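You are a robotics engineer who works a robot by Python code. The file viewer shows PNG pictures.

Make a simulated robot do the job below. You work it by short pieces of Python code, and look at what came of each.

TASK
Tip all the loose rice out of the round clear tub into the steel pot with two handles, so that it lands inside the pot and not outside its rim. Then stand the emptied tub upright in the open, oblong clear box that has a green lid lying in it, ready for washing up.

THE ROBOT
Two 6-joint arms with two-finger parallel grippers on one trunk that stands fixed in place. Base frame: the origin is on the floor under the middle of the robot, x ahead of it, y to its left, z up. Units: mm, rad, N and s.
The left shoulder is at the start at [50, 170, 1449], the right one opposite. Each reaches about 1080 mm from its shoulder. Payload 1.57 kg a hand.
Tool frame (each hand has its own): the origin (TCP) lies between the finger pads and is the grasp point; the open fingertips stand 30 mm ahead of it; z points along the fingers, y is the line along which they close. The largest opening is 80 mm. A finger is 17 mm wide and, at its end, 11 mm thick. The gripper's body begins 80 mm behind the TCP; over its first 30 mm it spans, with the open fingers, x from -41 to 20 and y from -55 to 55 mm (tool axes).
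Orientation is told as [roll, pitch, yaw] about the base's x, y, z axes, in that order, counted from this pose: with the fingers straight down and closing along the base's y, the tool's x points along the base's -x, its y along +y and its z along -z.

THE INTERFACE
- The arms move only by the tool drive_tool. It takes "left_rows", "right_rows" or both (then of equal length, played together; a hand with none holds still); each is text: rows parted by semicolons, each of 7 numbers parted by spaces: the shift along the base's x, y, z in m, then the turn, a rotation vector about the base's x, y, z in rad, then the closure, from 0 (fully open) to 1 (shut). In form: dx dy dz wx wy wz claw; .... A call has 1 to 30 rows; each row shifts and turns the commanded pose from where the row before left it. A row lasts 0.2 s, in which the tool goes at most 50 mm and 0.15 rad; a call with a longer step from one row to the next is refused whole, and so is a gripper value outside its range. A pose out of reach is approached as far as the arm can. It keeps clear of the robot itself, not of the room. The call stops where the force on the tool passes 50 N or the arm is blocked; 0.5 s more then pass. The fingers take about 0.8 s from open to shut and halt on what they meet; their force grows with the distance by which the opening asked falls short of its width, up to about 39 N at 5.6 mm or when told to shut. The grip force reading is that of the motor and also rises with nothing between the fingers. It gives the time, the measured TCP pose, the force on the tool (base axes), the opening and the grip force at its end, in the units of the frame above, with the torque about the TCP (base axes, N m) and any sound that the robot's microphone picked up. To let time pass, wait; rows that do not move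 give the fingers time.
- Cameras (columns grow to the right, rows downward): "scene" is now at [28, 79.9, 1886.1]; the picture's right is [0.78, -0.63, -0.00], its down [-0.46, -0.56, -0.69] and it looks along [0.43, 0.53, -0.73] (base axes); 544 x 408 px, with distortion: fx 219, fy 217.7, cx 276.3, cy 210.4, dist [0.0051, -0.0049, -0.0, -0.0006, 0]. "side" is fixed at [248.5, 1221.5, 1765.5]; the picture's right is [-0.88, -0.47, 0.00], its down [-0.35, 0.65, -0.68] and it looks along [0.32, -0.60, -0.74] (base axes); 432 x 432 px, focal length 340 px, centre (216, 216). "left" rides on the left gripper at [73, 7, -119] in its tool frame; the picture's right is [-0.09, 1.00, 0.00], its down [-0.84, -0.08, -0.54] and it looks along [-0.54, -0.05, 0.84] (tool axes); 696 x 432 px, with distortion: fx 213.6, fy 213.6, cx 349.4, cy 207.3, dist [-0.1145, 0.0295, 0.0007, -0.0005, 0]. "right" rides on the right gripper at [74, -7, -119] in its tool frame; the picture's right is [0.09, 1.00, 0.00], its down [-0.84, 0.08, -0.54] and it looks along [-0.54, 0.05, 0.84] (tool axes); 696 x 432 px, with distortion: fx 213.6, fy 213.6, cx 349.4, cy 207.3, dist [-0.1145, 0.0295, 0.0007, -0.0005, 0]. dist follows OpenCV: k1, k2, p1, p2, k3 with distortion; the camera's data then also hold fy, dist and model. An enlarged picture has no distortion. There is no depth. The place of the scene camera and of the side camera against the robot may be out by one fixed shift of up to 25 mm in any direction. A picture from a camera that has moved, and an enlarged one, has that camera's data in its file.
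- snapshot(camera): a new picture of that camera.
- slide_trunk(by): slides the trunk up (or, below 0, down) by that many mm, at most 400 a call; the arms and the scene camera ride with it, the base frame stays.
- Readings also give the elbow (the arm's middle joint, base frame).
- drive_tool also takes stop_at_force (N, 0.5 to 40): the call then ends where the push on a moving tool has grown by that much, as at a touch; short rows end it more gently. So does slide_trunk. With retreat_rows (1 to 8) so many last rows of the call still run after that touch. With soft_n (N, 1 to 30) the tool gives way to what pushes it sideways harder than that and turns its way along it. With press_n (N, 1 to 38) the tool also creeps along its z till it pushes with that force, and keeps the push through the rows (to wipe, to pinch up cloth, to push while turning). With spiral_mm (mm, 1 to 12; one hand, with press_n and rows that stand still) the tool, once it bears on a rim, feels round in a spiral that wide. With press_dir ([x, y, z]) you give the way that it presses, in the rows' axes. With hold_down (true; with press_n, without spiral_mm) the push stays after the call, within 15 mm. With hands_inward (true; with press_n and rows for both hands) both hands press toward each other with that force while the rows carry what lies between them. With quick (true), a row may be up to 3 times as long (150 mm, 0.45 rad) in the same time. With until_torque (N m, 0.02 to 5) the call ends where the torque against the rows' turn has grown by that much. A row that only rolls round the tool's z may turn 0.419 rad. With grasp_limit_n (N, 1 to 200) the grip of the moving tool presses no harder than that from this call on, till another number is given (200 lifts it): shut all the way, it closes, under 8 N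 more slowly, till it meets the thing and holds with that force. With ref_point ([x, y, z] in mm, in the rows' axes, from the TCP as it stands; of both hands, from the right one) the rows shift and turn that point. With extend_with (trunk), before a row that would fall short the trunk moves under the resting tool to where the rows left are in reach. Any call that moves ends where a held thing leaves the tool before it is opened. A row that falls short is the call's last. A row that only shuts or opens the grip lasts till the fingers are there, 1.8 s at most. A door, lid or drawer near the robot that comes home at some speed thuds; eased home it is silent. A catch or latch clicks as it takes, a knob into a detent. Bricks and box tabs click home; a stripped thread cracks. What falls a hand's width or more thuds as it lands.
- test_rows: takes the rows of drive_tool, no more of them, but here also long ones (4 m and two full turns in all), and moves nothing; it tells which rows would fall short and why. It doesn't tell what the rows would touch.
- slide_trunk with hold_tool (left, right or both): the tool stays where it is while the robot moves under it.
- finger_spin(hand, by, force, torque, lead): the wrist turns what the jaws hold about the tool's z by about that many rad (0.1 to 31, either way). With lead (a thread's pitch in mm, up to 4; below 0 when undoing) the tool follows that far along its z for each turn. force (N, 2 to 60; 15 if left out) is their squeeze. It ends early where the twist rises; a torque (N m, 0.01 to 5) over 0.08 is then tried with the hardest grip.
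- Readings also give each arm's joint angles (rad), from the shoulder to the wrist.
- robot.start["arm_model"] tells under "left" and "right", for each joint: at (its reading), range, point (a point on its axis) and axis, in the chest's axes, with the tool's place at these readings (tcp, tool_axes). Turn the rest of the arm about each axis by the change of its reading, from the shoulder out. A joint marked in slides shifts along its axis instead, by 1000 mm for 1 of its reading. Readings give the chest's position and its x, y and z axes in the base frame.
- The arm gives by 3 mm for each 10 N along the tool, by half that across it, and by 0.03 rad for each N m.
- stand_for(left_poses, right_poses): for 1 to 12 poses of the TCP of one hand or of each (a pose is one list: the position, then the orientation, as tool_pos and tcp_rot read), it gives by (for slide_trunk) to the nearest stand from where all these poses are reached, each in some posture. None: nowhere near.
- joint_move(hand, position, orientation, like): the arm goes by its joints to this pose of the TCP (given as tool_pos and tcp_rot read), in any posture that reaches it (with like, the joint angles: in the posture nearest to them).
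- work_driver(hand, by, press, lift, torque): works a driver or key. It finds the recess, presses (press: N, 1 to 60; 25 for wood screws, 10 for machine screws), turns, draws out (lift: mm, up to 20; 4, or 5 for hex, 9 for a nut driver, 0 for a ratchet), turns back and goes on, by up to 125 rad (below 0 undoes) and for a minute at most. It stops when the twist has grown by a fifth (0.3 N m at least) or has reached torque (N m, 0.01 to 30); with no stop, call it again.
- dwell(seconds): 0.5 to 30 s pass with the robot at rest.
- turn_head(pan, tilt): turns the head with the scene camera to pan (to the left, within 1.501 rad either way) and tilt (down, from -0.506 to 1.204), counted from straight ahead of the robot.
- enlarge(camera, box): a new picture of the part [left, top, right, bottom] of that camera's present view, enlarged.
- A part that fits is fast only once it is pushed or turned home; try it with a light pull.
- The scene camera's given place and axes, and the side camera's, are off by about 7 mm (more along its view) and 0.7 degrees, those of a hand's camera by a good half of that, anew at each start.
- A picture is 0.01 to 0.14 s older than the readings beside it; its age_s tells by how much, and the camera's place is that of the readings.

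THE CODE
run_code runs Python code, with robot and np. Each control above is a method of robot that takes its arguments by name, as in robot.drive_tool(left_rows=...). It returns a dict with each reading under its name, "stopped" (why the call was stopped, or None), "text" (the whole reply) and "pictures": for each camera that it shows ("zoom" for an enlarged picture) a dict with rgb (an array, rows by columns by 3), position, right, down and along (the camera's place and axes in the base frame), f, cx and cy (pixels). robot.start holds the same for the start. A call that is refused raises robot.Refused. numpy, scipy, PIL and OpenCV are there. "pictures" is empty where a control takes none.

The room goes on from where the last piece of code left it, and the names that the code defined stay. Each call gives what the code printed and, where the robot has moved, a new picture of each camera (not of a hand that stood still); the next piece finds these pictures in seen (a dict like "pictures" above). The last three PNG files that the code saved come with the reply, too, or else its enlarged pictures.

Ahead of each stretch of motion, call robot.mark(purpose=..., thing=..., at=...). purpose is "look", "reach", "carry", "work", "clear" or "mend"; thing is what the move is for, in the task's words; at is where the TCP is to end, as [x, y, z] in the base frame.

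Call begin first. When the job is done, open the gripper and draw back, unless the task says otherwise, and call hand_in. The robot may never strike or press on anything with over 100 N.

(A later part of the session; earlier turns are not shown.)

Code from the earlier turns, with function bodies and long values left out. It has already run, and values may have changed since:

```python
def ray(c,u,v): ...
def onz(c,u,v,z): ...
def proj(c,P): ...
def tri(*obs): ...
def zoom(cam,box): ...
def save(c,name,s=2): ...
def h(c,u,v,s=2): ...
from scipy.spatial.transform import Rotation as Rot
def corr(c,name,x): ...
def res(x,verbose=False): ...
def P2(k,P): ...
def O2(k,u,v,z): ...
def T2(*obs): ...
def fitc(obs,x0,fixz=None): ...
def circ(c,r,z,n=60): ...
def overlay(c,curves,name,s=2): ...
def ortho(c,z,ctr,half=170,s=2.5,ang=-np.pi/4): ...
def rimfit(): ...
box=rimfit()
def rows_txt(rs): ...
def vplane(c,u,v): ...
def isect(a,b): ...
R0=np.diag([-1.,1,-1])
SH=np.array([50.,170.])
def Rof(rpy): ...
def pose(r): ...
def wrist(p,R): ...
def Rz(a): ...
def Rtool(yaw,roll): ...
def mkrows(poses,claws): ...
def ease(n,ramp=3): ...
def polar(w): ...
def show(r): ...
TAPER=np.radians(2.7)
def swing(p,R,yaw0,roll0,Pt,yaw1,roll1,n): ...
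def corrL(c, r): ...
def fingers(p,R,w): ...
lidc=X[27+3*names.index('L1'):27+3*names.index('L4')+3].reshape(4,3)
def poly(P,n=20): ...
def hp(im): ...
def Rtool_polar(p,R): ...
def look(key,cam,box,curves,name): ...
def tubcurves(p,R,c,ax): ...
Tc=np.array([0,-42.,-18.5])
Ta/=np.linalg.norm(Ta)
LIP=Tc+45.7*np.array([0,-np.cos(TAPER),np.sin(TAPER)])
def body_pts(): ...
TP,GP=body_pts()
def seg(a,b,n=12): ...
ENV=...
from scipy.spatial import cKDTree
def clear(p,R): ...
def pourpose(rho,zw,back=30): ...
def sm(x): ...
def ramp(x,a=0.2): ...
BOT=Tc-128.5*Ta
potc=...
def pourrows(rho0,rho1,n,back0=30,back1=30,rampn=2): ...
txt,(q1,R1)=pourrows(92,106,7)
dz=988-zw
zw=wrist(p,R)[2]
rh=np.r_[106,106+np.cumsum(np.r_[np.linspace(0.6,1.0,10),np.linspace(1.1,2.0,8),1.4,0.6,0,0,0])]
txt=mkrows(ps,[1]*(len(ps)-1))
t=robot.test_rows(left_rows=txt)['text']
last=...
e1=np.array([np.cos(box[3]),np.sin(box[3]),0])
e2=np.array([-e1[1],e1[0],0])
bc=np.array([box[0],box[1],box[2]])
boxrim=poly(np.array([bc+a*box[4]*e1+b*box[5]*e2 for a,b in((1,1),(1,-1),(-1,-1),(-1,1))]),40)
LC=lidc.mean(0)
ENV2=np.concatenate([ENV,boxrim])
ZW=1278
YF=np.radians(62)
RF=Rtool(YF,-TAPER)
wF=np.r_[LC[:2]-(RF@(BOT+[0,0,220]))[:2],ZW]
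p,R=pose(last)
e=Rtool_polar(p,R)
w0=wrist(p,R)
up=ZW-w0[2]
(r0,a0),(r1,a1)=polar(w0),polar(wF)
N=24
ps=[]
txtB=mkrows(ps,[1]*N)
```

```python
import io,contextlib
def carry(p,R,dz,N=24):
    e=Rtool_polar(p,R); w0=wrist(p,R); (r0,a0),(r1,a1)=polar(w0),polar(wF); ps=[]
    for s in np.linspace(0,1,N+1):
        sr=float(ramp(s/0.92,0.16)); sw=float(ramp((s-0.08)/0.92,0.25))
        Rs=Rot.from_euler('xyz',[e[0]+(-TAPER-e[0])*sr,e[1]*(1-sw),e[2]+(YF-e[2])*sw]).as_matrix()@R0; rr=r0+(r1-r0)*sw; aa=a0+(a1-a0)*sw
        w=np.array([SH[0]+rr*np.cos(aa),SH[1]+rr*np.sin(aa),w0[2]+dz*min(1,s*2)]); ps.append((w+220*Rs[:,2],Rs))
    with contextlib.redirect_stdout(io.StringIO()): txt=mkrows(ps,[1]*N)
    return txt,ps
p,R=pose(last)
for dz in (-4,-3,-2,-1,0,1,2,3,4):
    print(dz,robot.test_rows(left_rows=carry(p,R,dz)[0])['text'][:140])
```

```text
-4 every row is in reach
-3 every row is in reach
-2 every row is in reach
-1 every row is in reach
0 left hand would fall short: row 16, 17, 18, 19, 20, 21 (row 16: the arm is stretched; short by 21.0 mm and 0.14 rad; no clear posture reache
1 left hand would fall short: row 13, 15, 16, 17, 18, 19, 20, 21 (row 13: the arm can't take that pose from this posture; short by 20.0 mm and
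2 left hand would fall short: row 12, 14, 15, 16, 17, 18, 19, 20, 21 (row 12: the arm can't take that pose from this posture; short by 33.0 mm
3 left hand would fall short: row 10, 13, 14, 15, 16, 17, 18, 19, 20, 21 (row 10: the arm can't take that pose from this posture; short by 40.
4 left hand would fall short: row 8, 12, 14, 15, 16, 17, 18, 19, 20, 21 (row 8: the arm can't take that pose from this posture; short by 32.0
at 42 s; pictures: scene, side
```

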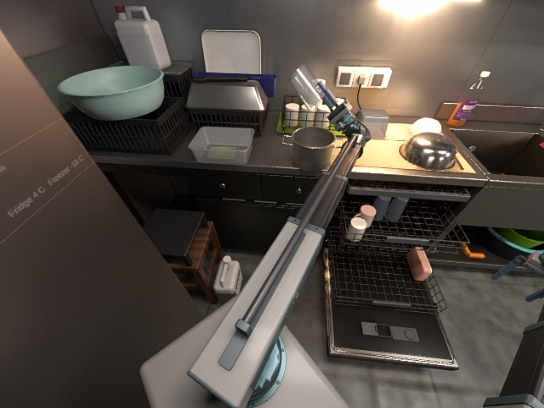

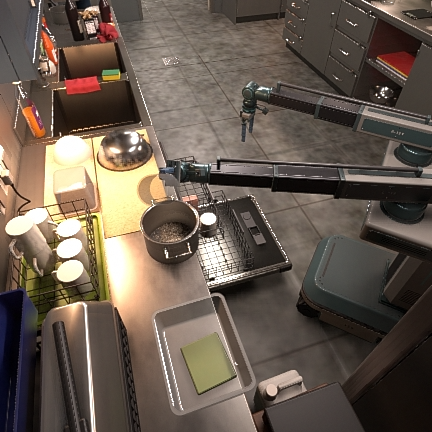

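```python
p,R=pose(last); up=1238-wrist(p,R)[2]
_,ps=carry(p+[0,0,up],R,-2.5); cl=np.min([clear(*x) for x in ps],0); print(up,cl,min((TP@Rs.T+q)[:,2].min() for q,Rs in ps))
if cl.min()>30:
    robot.mark(purpose='carry',thing='emptied tub to the oblong clear box',at=[float(ps[-1][0][0]),float(ps[-1][0][1]),945.0])
    r=robot.slide_trunk(by=float(up)); show(r); last=r
    p,R=pose(last); ok=[dz for dz in (-6,-5,-4,-3,-2,-1,0,1,2) if robot.test_rows(left_rows=carry(p,R,dz)[0])['text'].startswith('every')]; print(ok)
    if ok and not r['stopped']:
        txt,ps=carry(p,R,float(np.median(ok)))
        if robot.test_rows(left_rows=txt)['text'].startswith('every'):
            r=robot.drive_tool(left_rows=txt); show(r); last=r
    p,R=pose(last); print('bottom',p+R@BOT,'axis',(R@Ta)*57.3)
    land=[circ((p+R@BOT),39.5,837),poly(lidc)]
    look('left_15','left',[170,60,450,340],tubcurves(p,R,Tc,Ta)+land,'a.png')
    look('side_15','side',[140,280,280,425],tubcurves(p,R,Tc,Ta)+land,'b.png')
    look('scene_15','scene',[195,140,275,215],tubcurves(p,R,Tc,Ta)+land,'c.png')
```

```text
249.05176257379765 [ 50.6 181.5] 895.3484226517861
{'stopped': None, 'clock': 45.6, 'left_tool_pos': [715.0, 631.4, 1373.8], 'left_tcp_rot': [2.239, 0.003, 0.35], 'left_force': [-0.5, -0.7, -0.6], 'left_moment': [-0.02, -0.02, -0.02], 'left_gripper_width': 5.3, 'left_grip_force': 38.9, 'left_joint angles': [0.394, 0.0, 0.19, 0.192, -2.241, -1.536, 0.028], 'left_elbow': [682.3, 434.4, 1239.5], 'chest position': [0.4, 0.6, 1238.2]}
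[-3, -2, -1, 0]
{'stopped': None, 'clock': 50.6, 'left_tool_pos': [382.0, 960.7, 1016.5], 'left_tcp_rot': [-0.048, -0.001, 1.084], 'left_force': [0.0, -0.6, -1.1], 'left_moment': [0.02, 0.04, 0.03], 'left_gripper_width': 5.3, 'left_grip_force': 38.5, 'left_joint angles': [1.185, 0.0, 0.227, 0.229, 0.047, -1.573, -0.101], 'left_elbow': [333.8, 870.8, 1241.4], 'chest position': [1.4, 1.7, 1238.3]}
bottom [418.5 941.5 908.5] axis [-0.1 -0.  57.3]
at 51 s; pictures: scene, right, left, side, a.png, b.png, c.png
```

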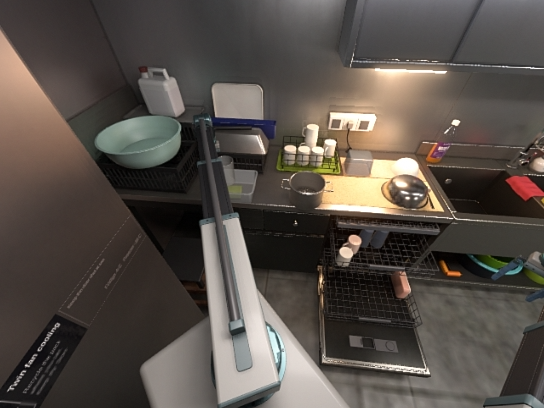

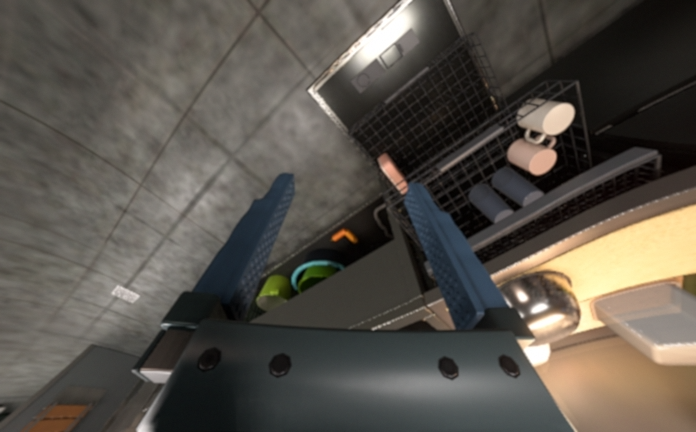

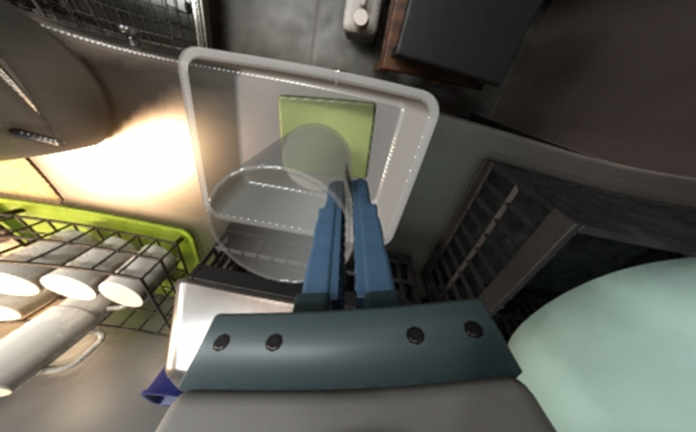

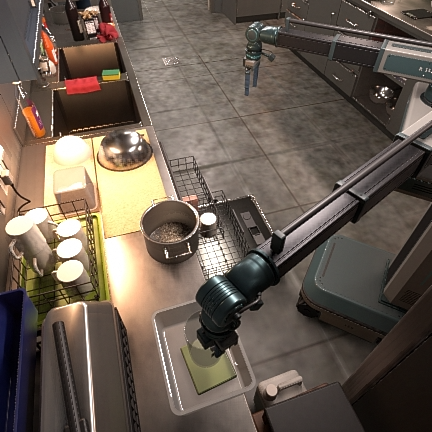

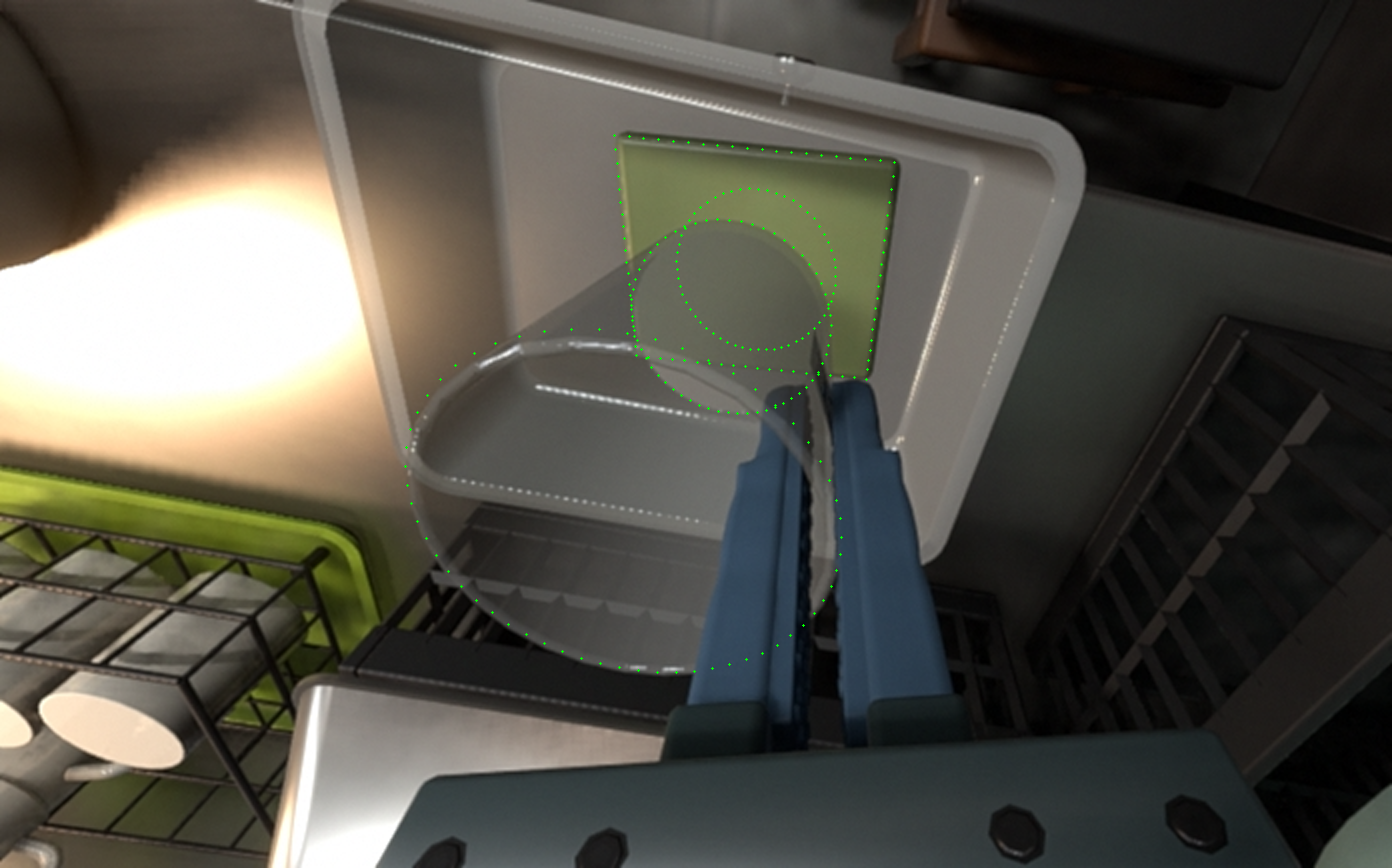

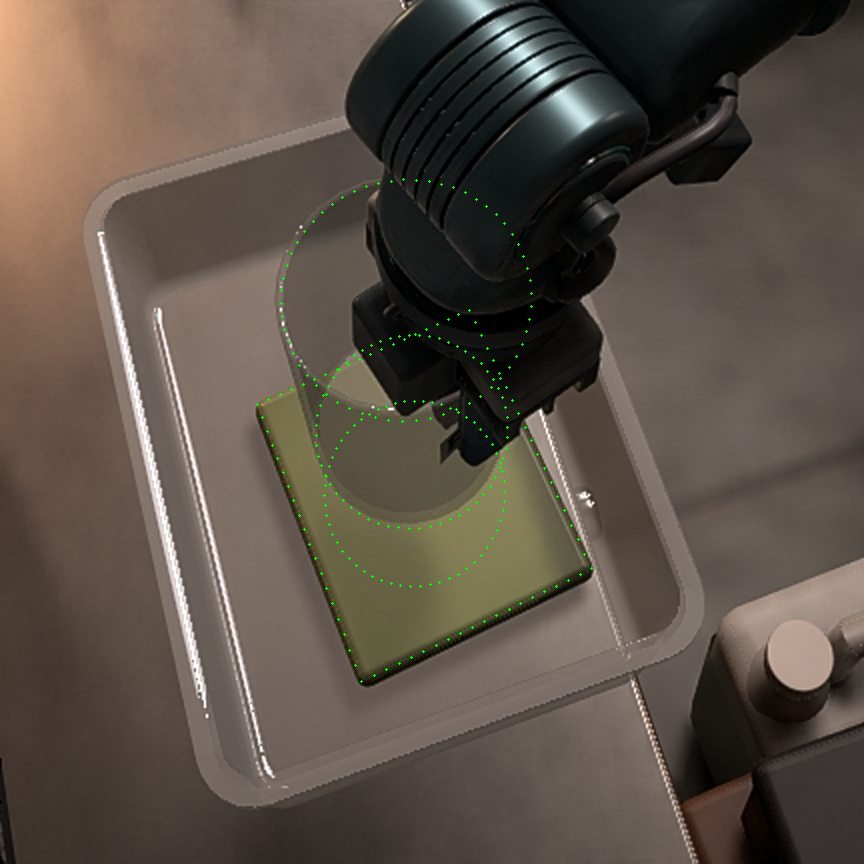

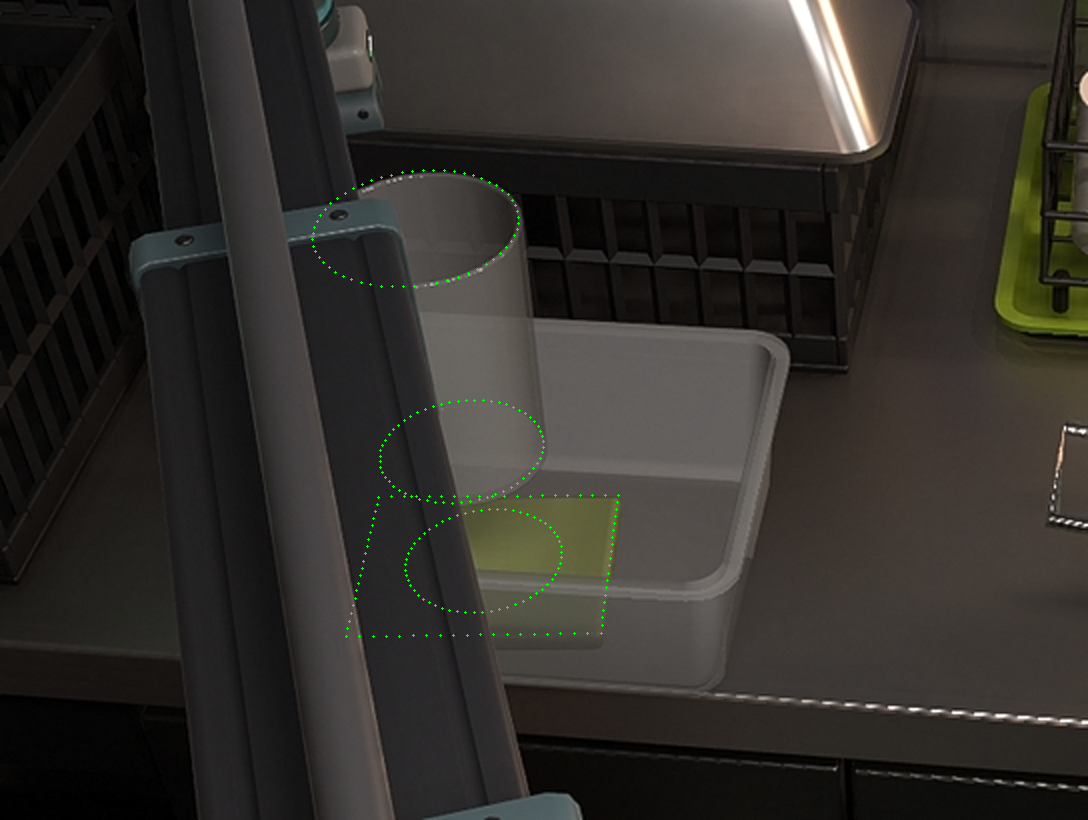

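```python
robot.mark(purpose='carry',thing='emptied tub into the oblong clear box',at=[382.0,960.0,946.0])
r=robot.slide_trunk(by=-71,stop_at_force=3); print(r['text']); last=r
p,R=pose(last); print('bottom',p+R@BOT)
look('left_16','left',[170,60,450,340],[poly(lidc)],'a.png')
look('scene_16','scene',[195,135,275,210],[poly(lidc)],'b.png')
```

```text
clock: 55.6
left_tool_pos: [382.0, 959.4, 948.3]
left_tcp_rot: [-0.044, -0.002, 1.085]
left_force: [-0.2, 0.6, -0.1]
left_moment: [0.03, 0.01, -0.03]
left_gripper_width: 5.3
left_grip_force: 39.0
left_joint angles: [1.185, 0.0, 0.227, 0.229, 0.047, -1.573, -0.101]
left_elbow: [334.0, 867.5, 1172.2]
right_tool_pos: [793.9, -168.5, 948.8]
right_tcp_rot: [-0.003, 0.002, 0.001]
right_force: [0.0, -0.1, -0.2]
right_moment: [-0.02, 0.03, -0.02]
right_gripper_width: 80.1
right_grip_force: 0.1
right_joint angles: [-0.002, 0.0, 0.148, 0.194, 0.0, -1.573, 0.002]
right_elbow: [691.1, -167.6, 1171.3]
trunk travel left (down, up): [-675.0, 295.0]
chest position: [1.7, 2.1, 1169.5]
chest axes: [[1.0, 0.0, -0.0011], [0.0, 1.0, -0.0012], [0.0011, 0.0012, 1.0]]
head pan, tilt: [0.89, 0.813]
stopped: the force on the tool changed by as much as was asked; the commanded pose is now the measured one
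bottom [418.1 940.6 840.1]
at 56 s; pictures: scene, right, left, side, a.png, b.png
```

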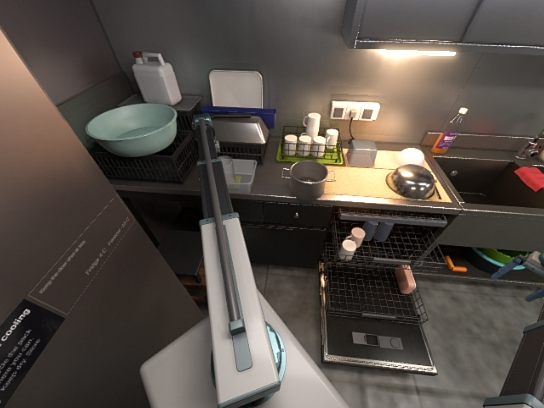

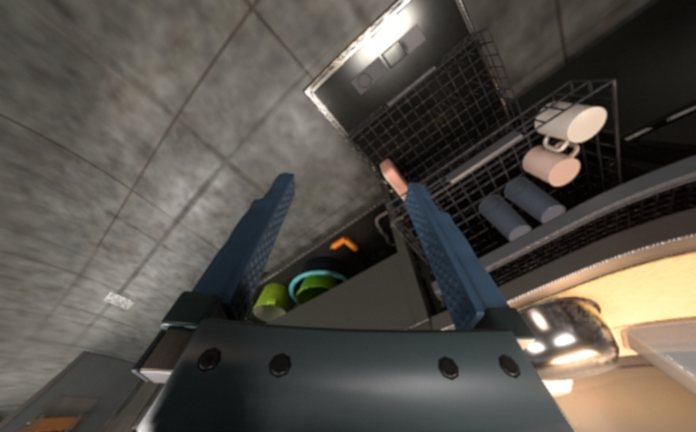

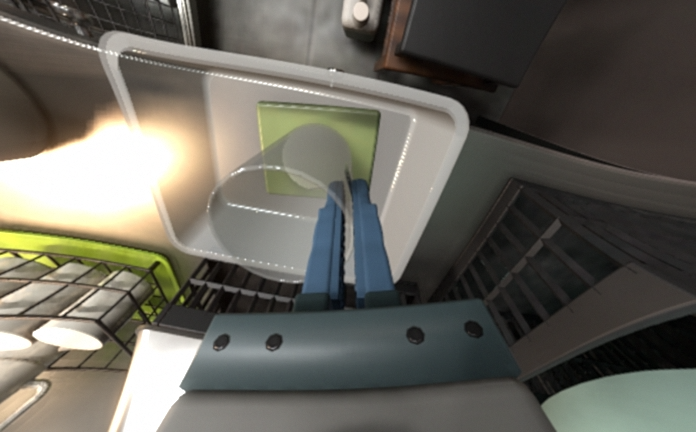

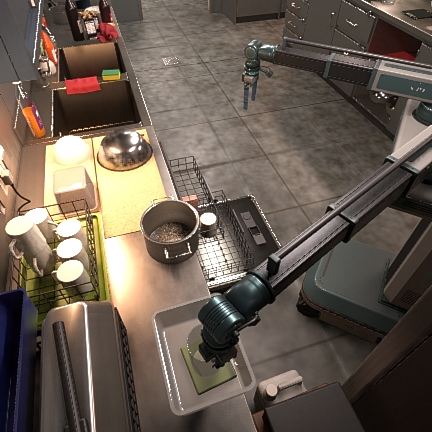

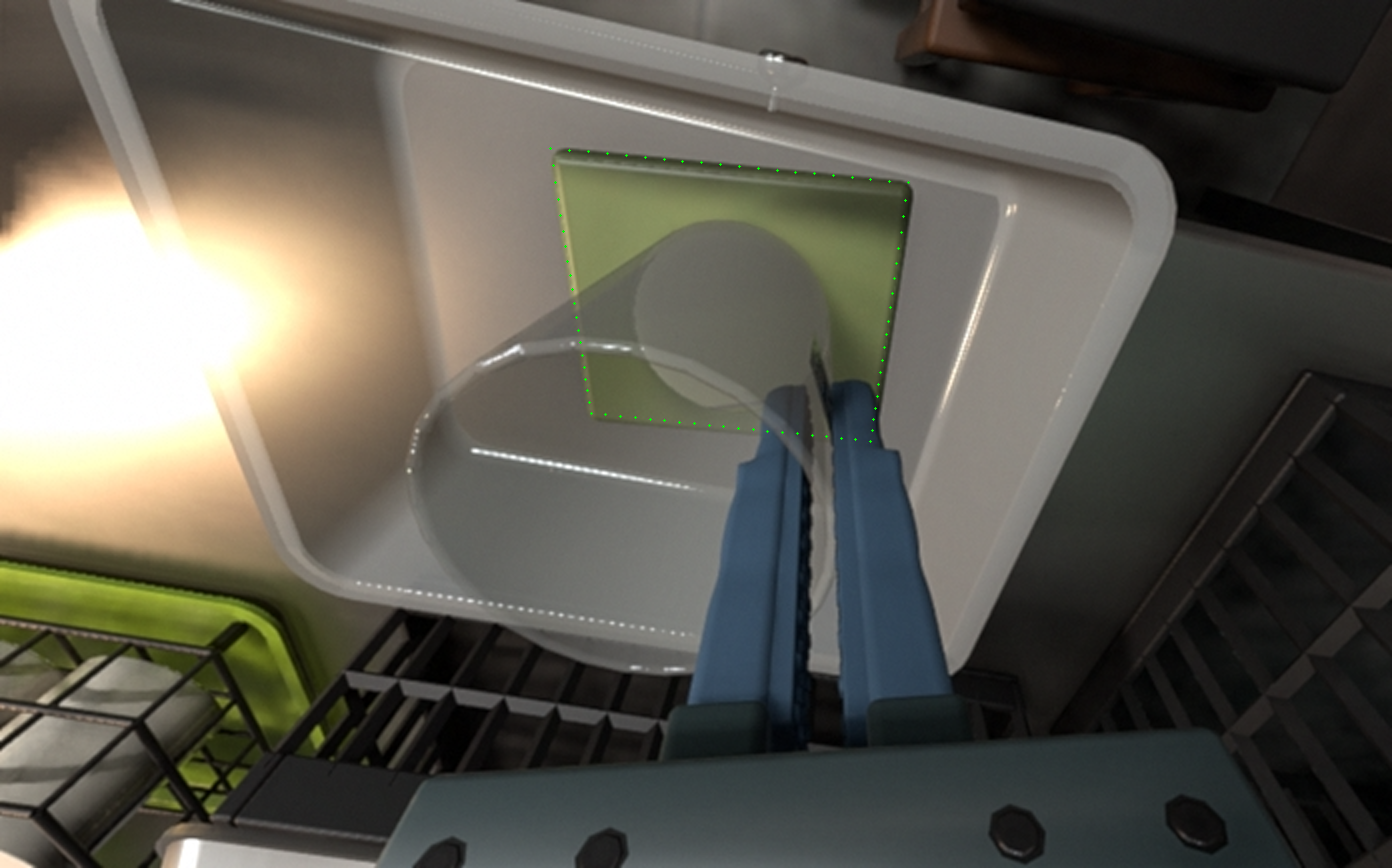

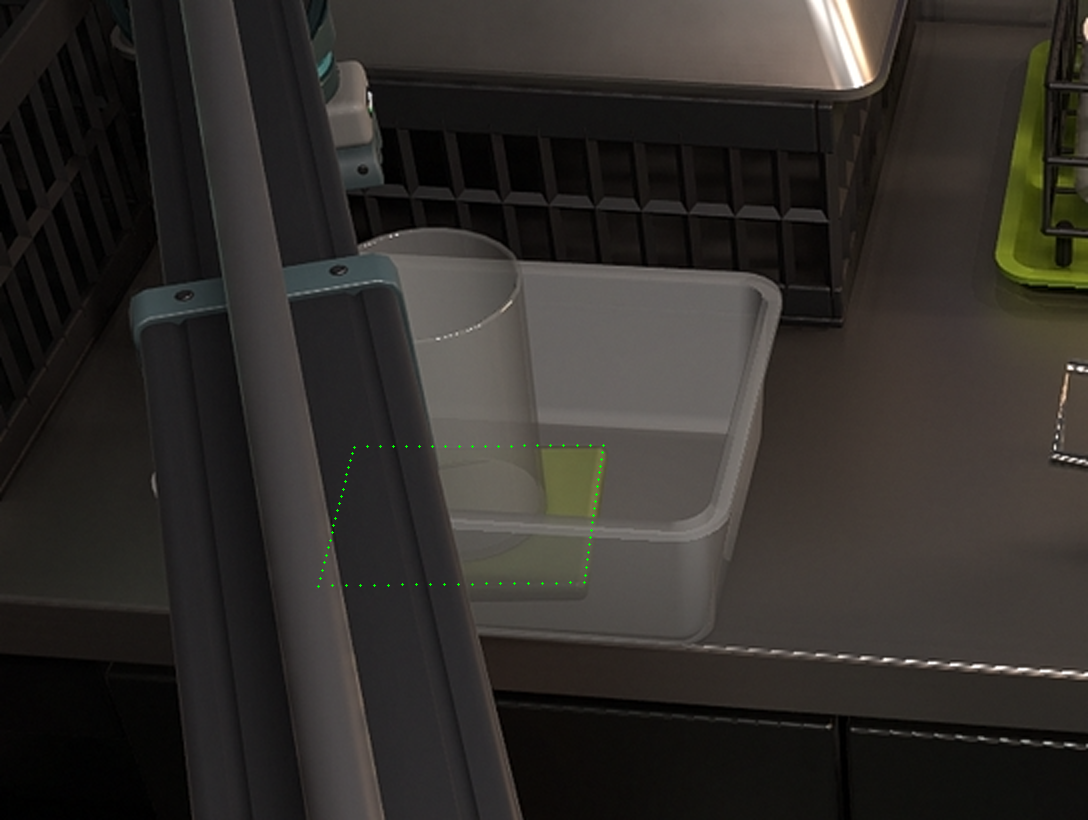

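```python
p,R=pose(last); a=polar(wrist(p,R))[1]; d=np.array([np.cos(a),np.sin(a),0])
robot.mark(purpose='clear',thing='emptied tub',at=[float(v) for v in p-200*d+[0,0,110]])
r=robot.drive_tool(left_rows="0 0 0 0 0 0 0.58"); show(r); last=r
if r['left_gripper_width']>28 and not r['stopped']:
    r=robot.slide_trunk(by=110); show(r); last=r
    if not r['stopped']:
        p,R=pose(last); ps=[(p-200*d*s,R) for s in ease(7,2)]
        txt=mkrows(ps,np.maximum(0,np.linspace(0.45,-0.2,7))); t=robot.test_rows(left_rows=txt)['text']; print(t)
        if t.startswith('every'):
            r=robot.drive_tool(left_rows=txt); show(r); last=r
up_=[circ((418,940),45.7,965.5),circ((418,940),39.5,837),poly(lidc),boxrim]
look('side_17','side',[140,280,280,425],up_,'a.png')
look('left_17','left',[170,100,520,400],[],'b.png')
look('side_18','side',[90,150,250,310],potc,'c.png')
```

```text
{'stopped': None, 'clock': 56.4, 'left_tool_pos': [382.5, 959.5, 948.3], 'left_tcp_rot': [-0.044, 0.0, 1.085], 'left_force': [0.2, 0.6, 0.0], 'left_mean force': [-0.04, -0.17, 0.37], 'left_moment': [0.0, -0.01, 0.01], 'left_gripper_width': 33.1, 'left_grip_force': 0.0, 'left_joint angles': [1.185, 0.0, 0.227, 0.229, 0.045, -1.573, -0.099], 'left_elbow': [335.3, 870.2, 1169.5], 'chest position': [1.8, 2.1, 1169.5]}
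{'stopped': None, 'clock': 58.2, 'left_tool_pos': [383.1, 961.4, 1057.9], 'left_tcp_rot': [-0.045, 0.0, 1.086], 'left_force': [0.0, 0.4, -0.2], 'left_moment': [-0.02, -0.03, -0.02], 'left_gripper_width': 33.1, 'left_grip_force': 0.1, 'left_joint angles': [1.185, 0.0, 0.227, 0.229, 0.045, -1.574, -0.099], 'left_elbow': [336.3, 871.7, 1278.8], 'chest position': [1.1, 1.9, 1279.0]}
rows 7 max step 37.0 max turn 0.0
every row is in reach
{'stopped': None, 'clock': 60.0, 'left_tool_pos': [307.0, 775.0, 1059.1], 'left_tcp_rot': [-0.044, -0.001, 1.085], 'left_force': [0.2, 0.6, 0.7], 'left_moment': [0.02, -0.02, -0.02], 'left_gripper_width': 78.6, 'left_grip_force': 0.1, 'left_joint angles': [1.185, 0.0, 0.127, 0.129, 0.044, -1.573, -0.099], 'left_elbow': [257.7, 684.3, 1278.7], 'chest position': [1.0, 1.1, 1279.9]}
at 60 s; pictures: scene, right, left, side, a.png, b.png, c.png
```

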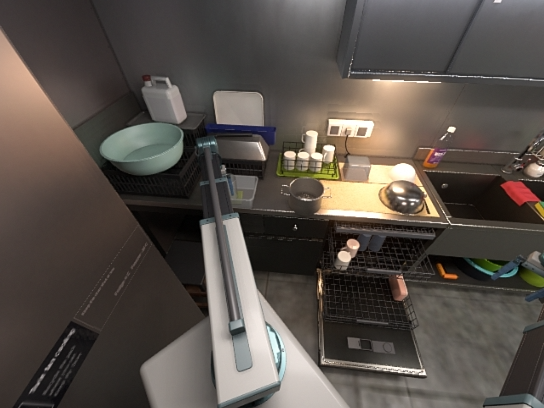

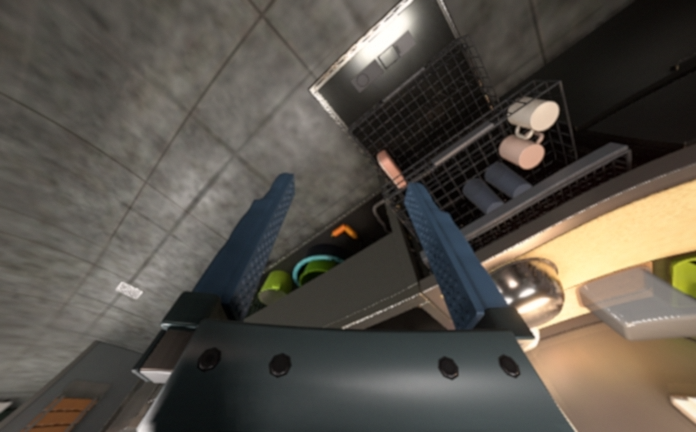

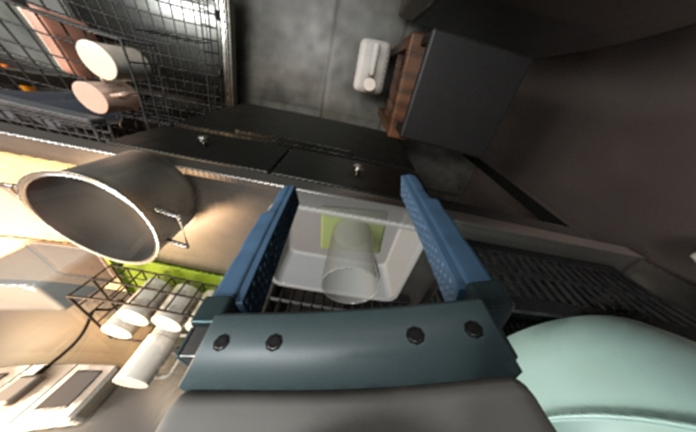

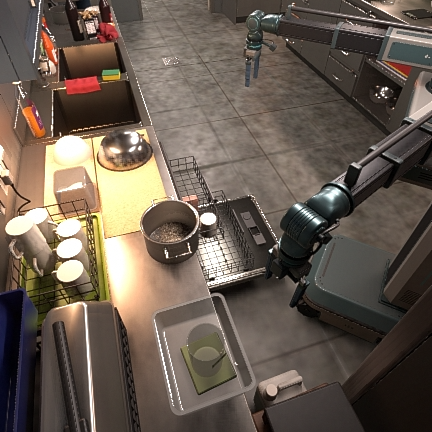

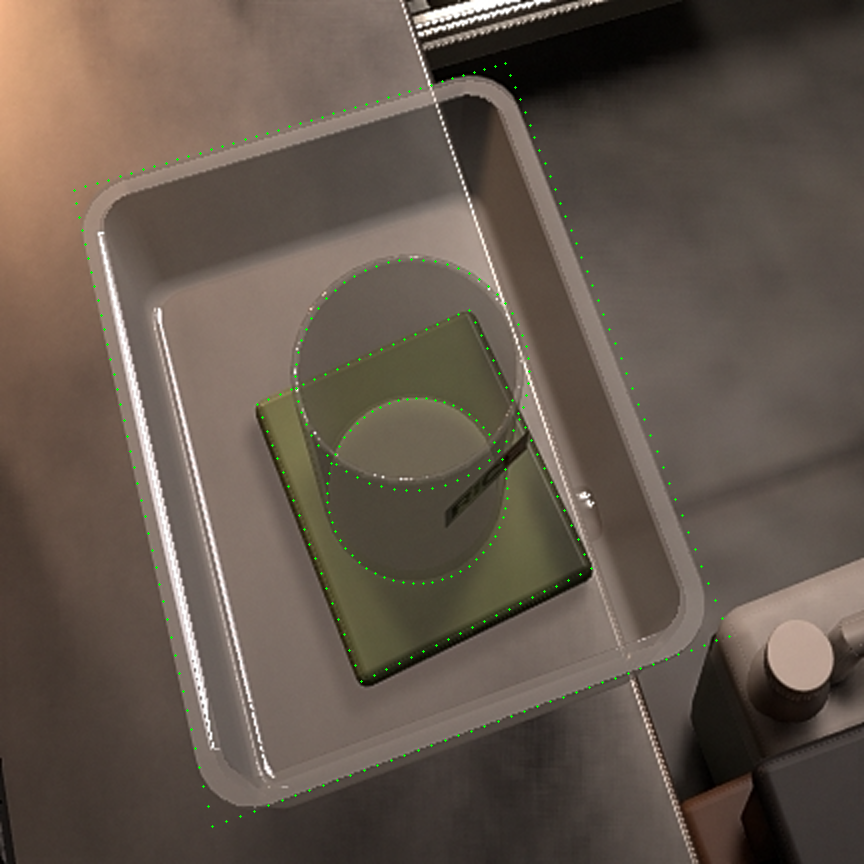

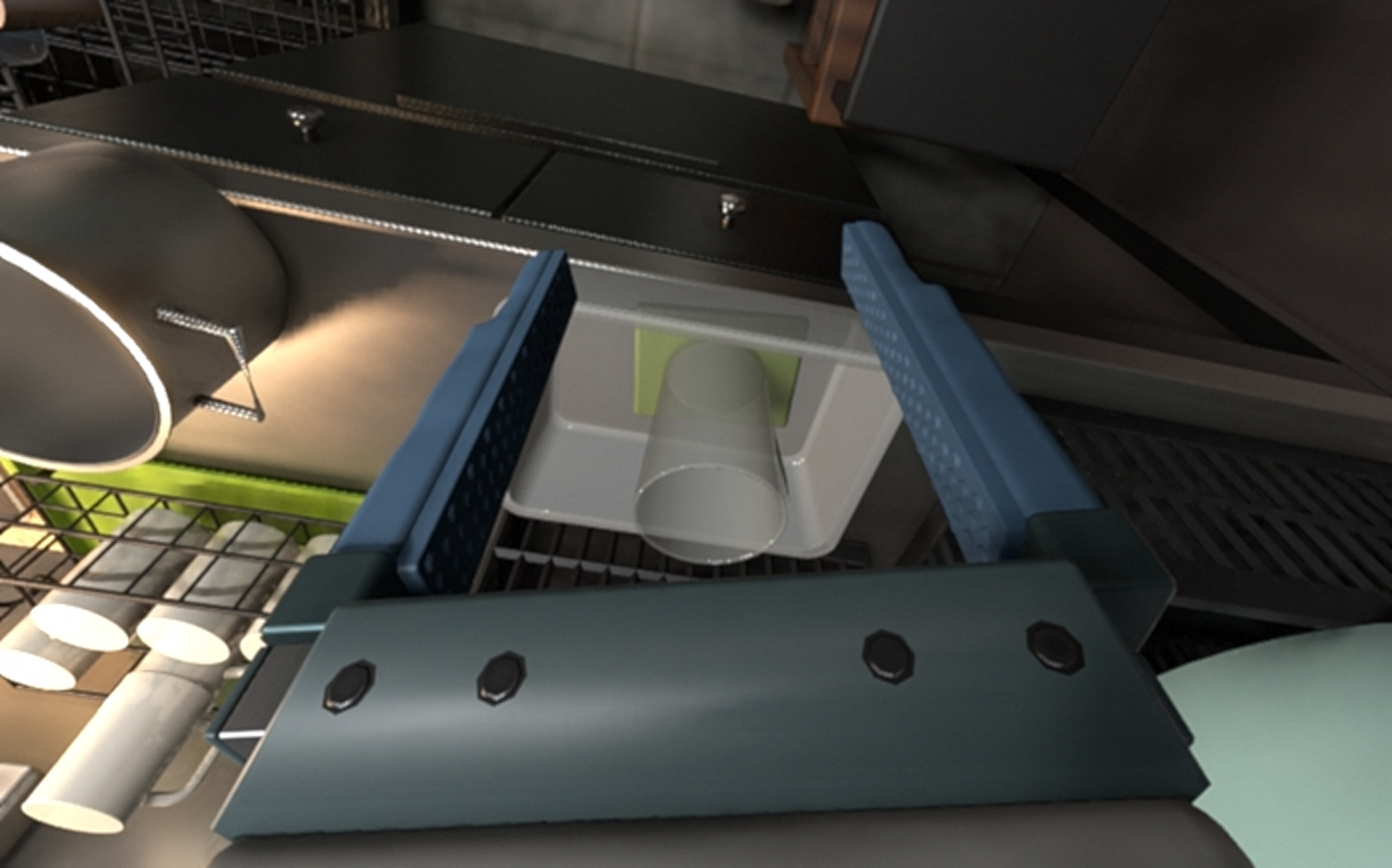

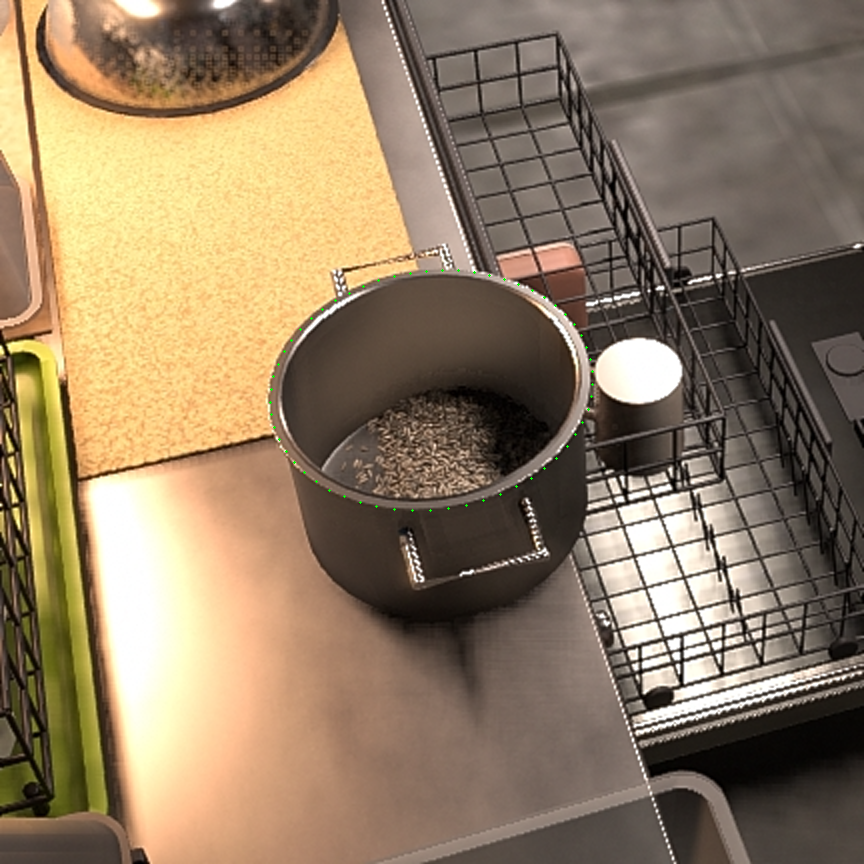

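Request:
hand_in()

```text
Handed in.
```

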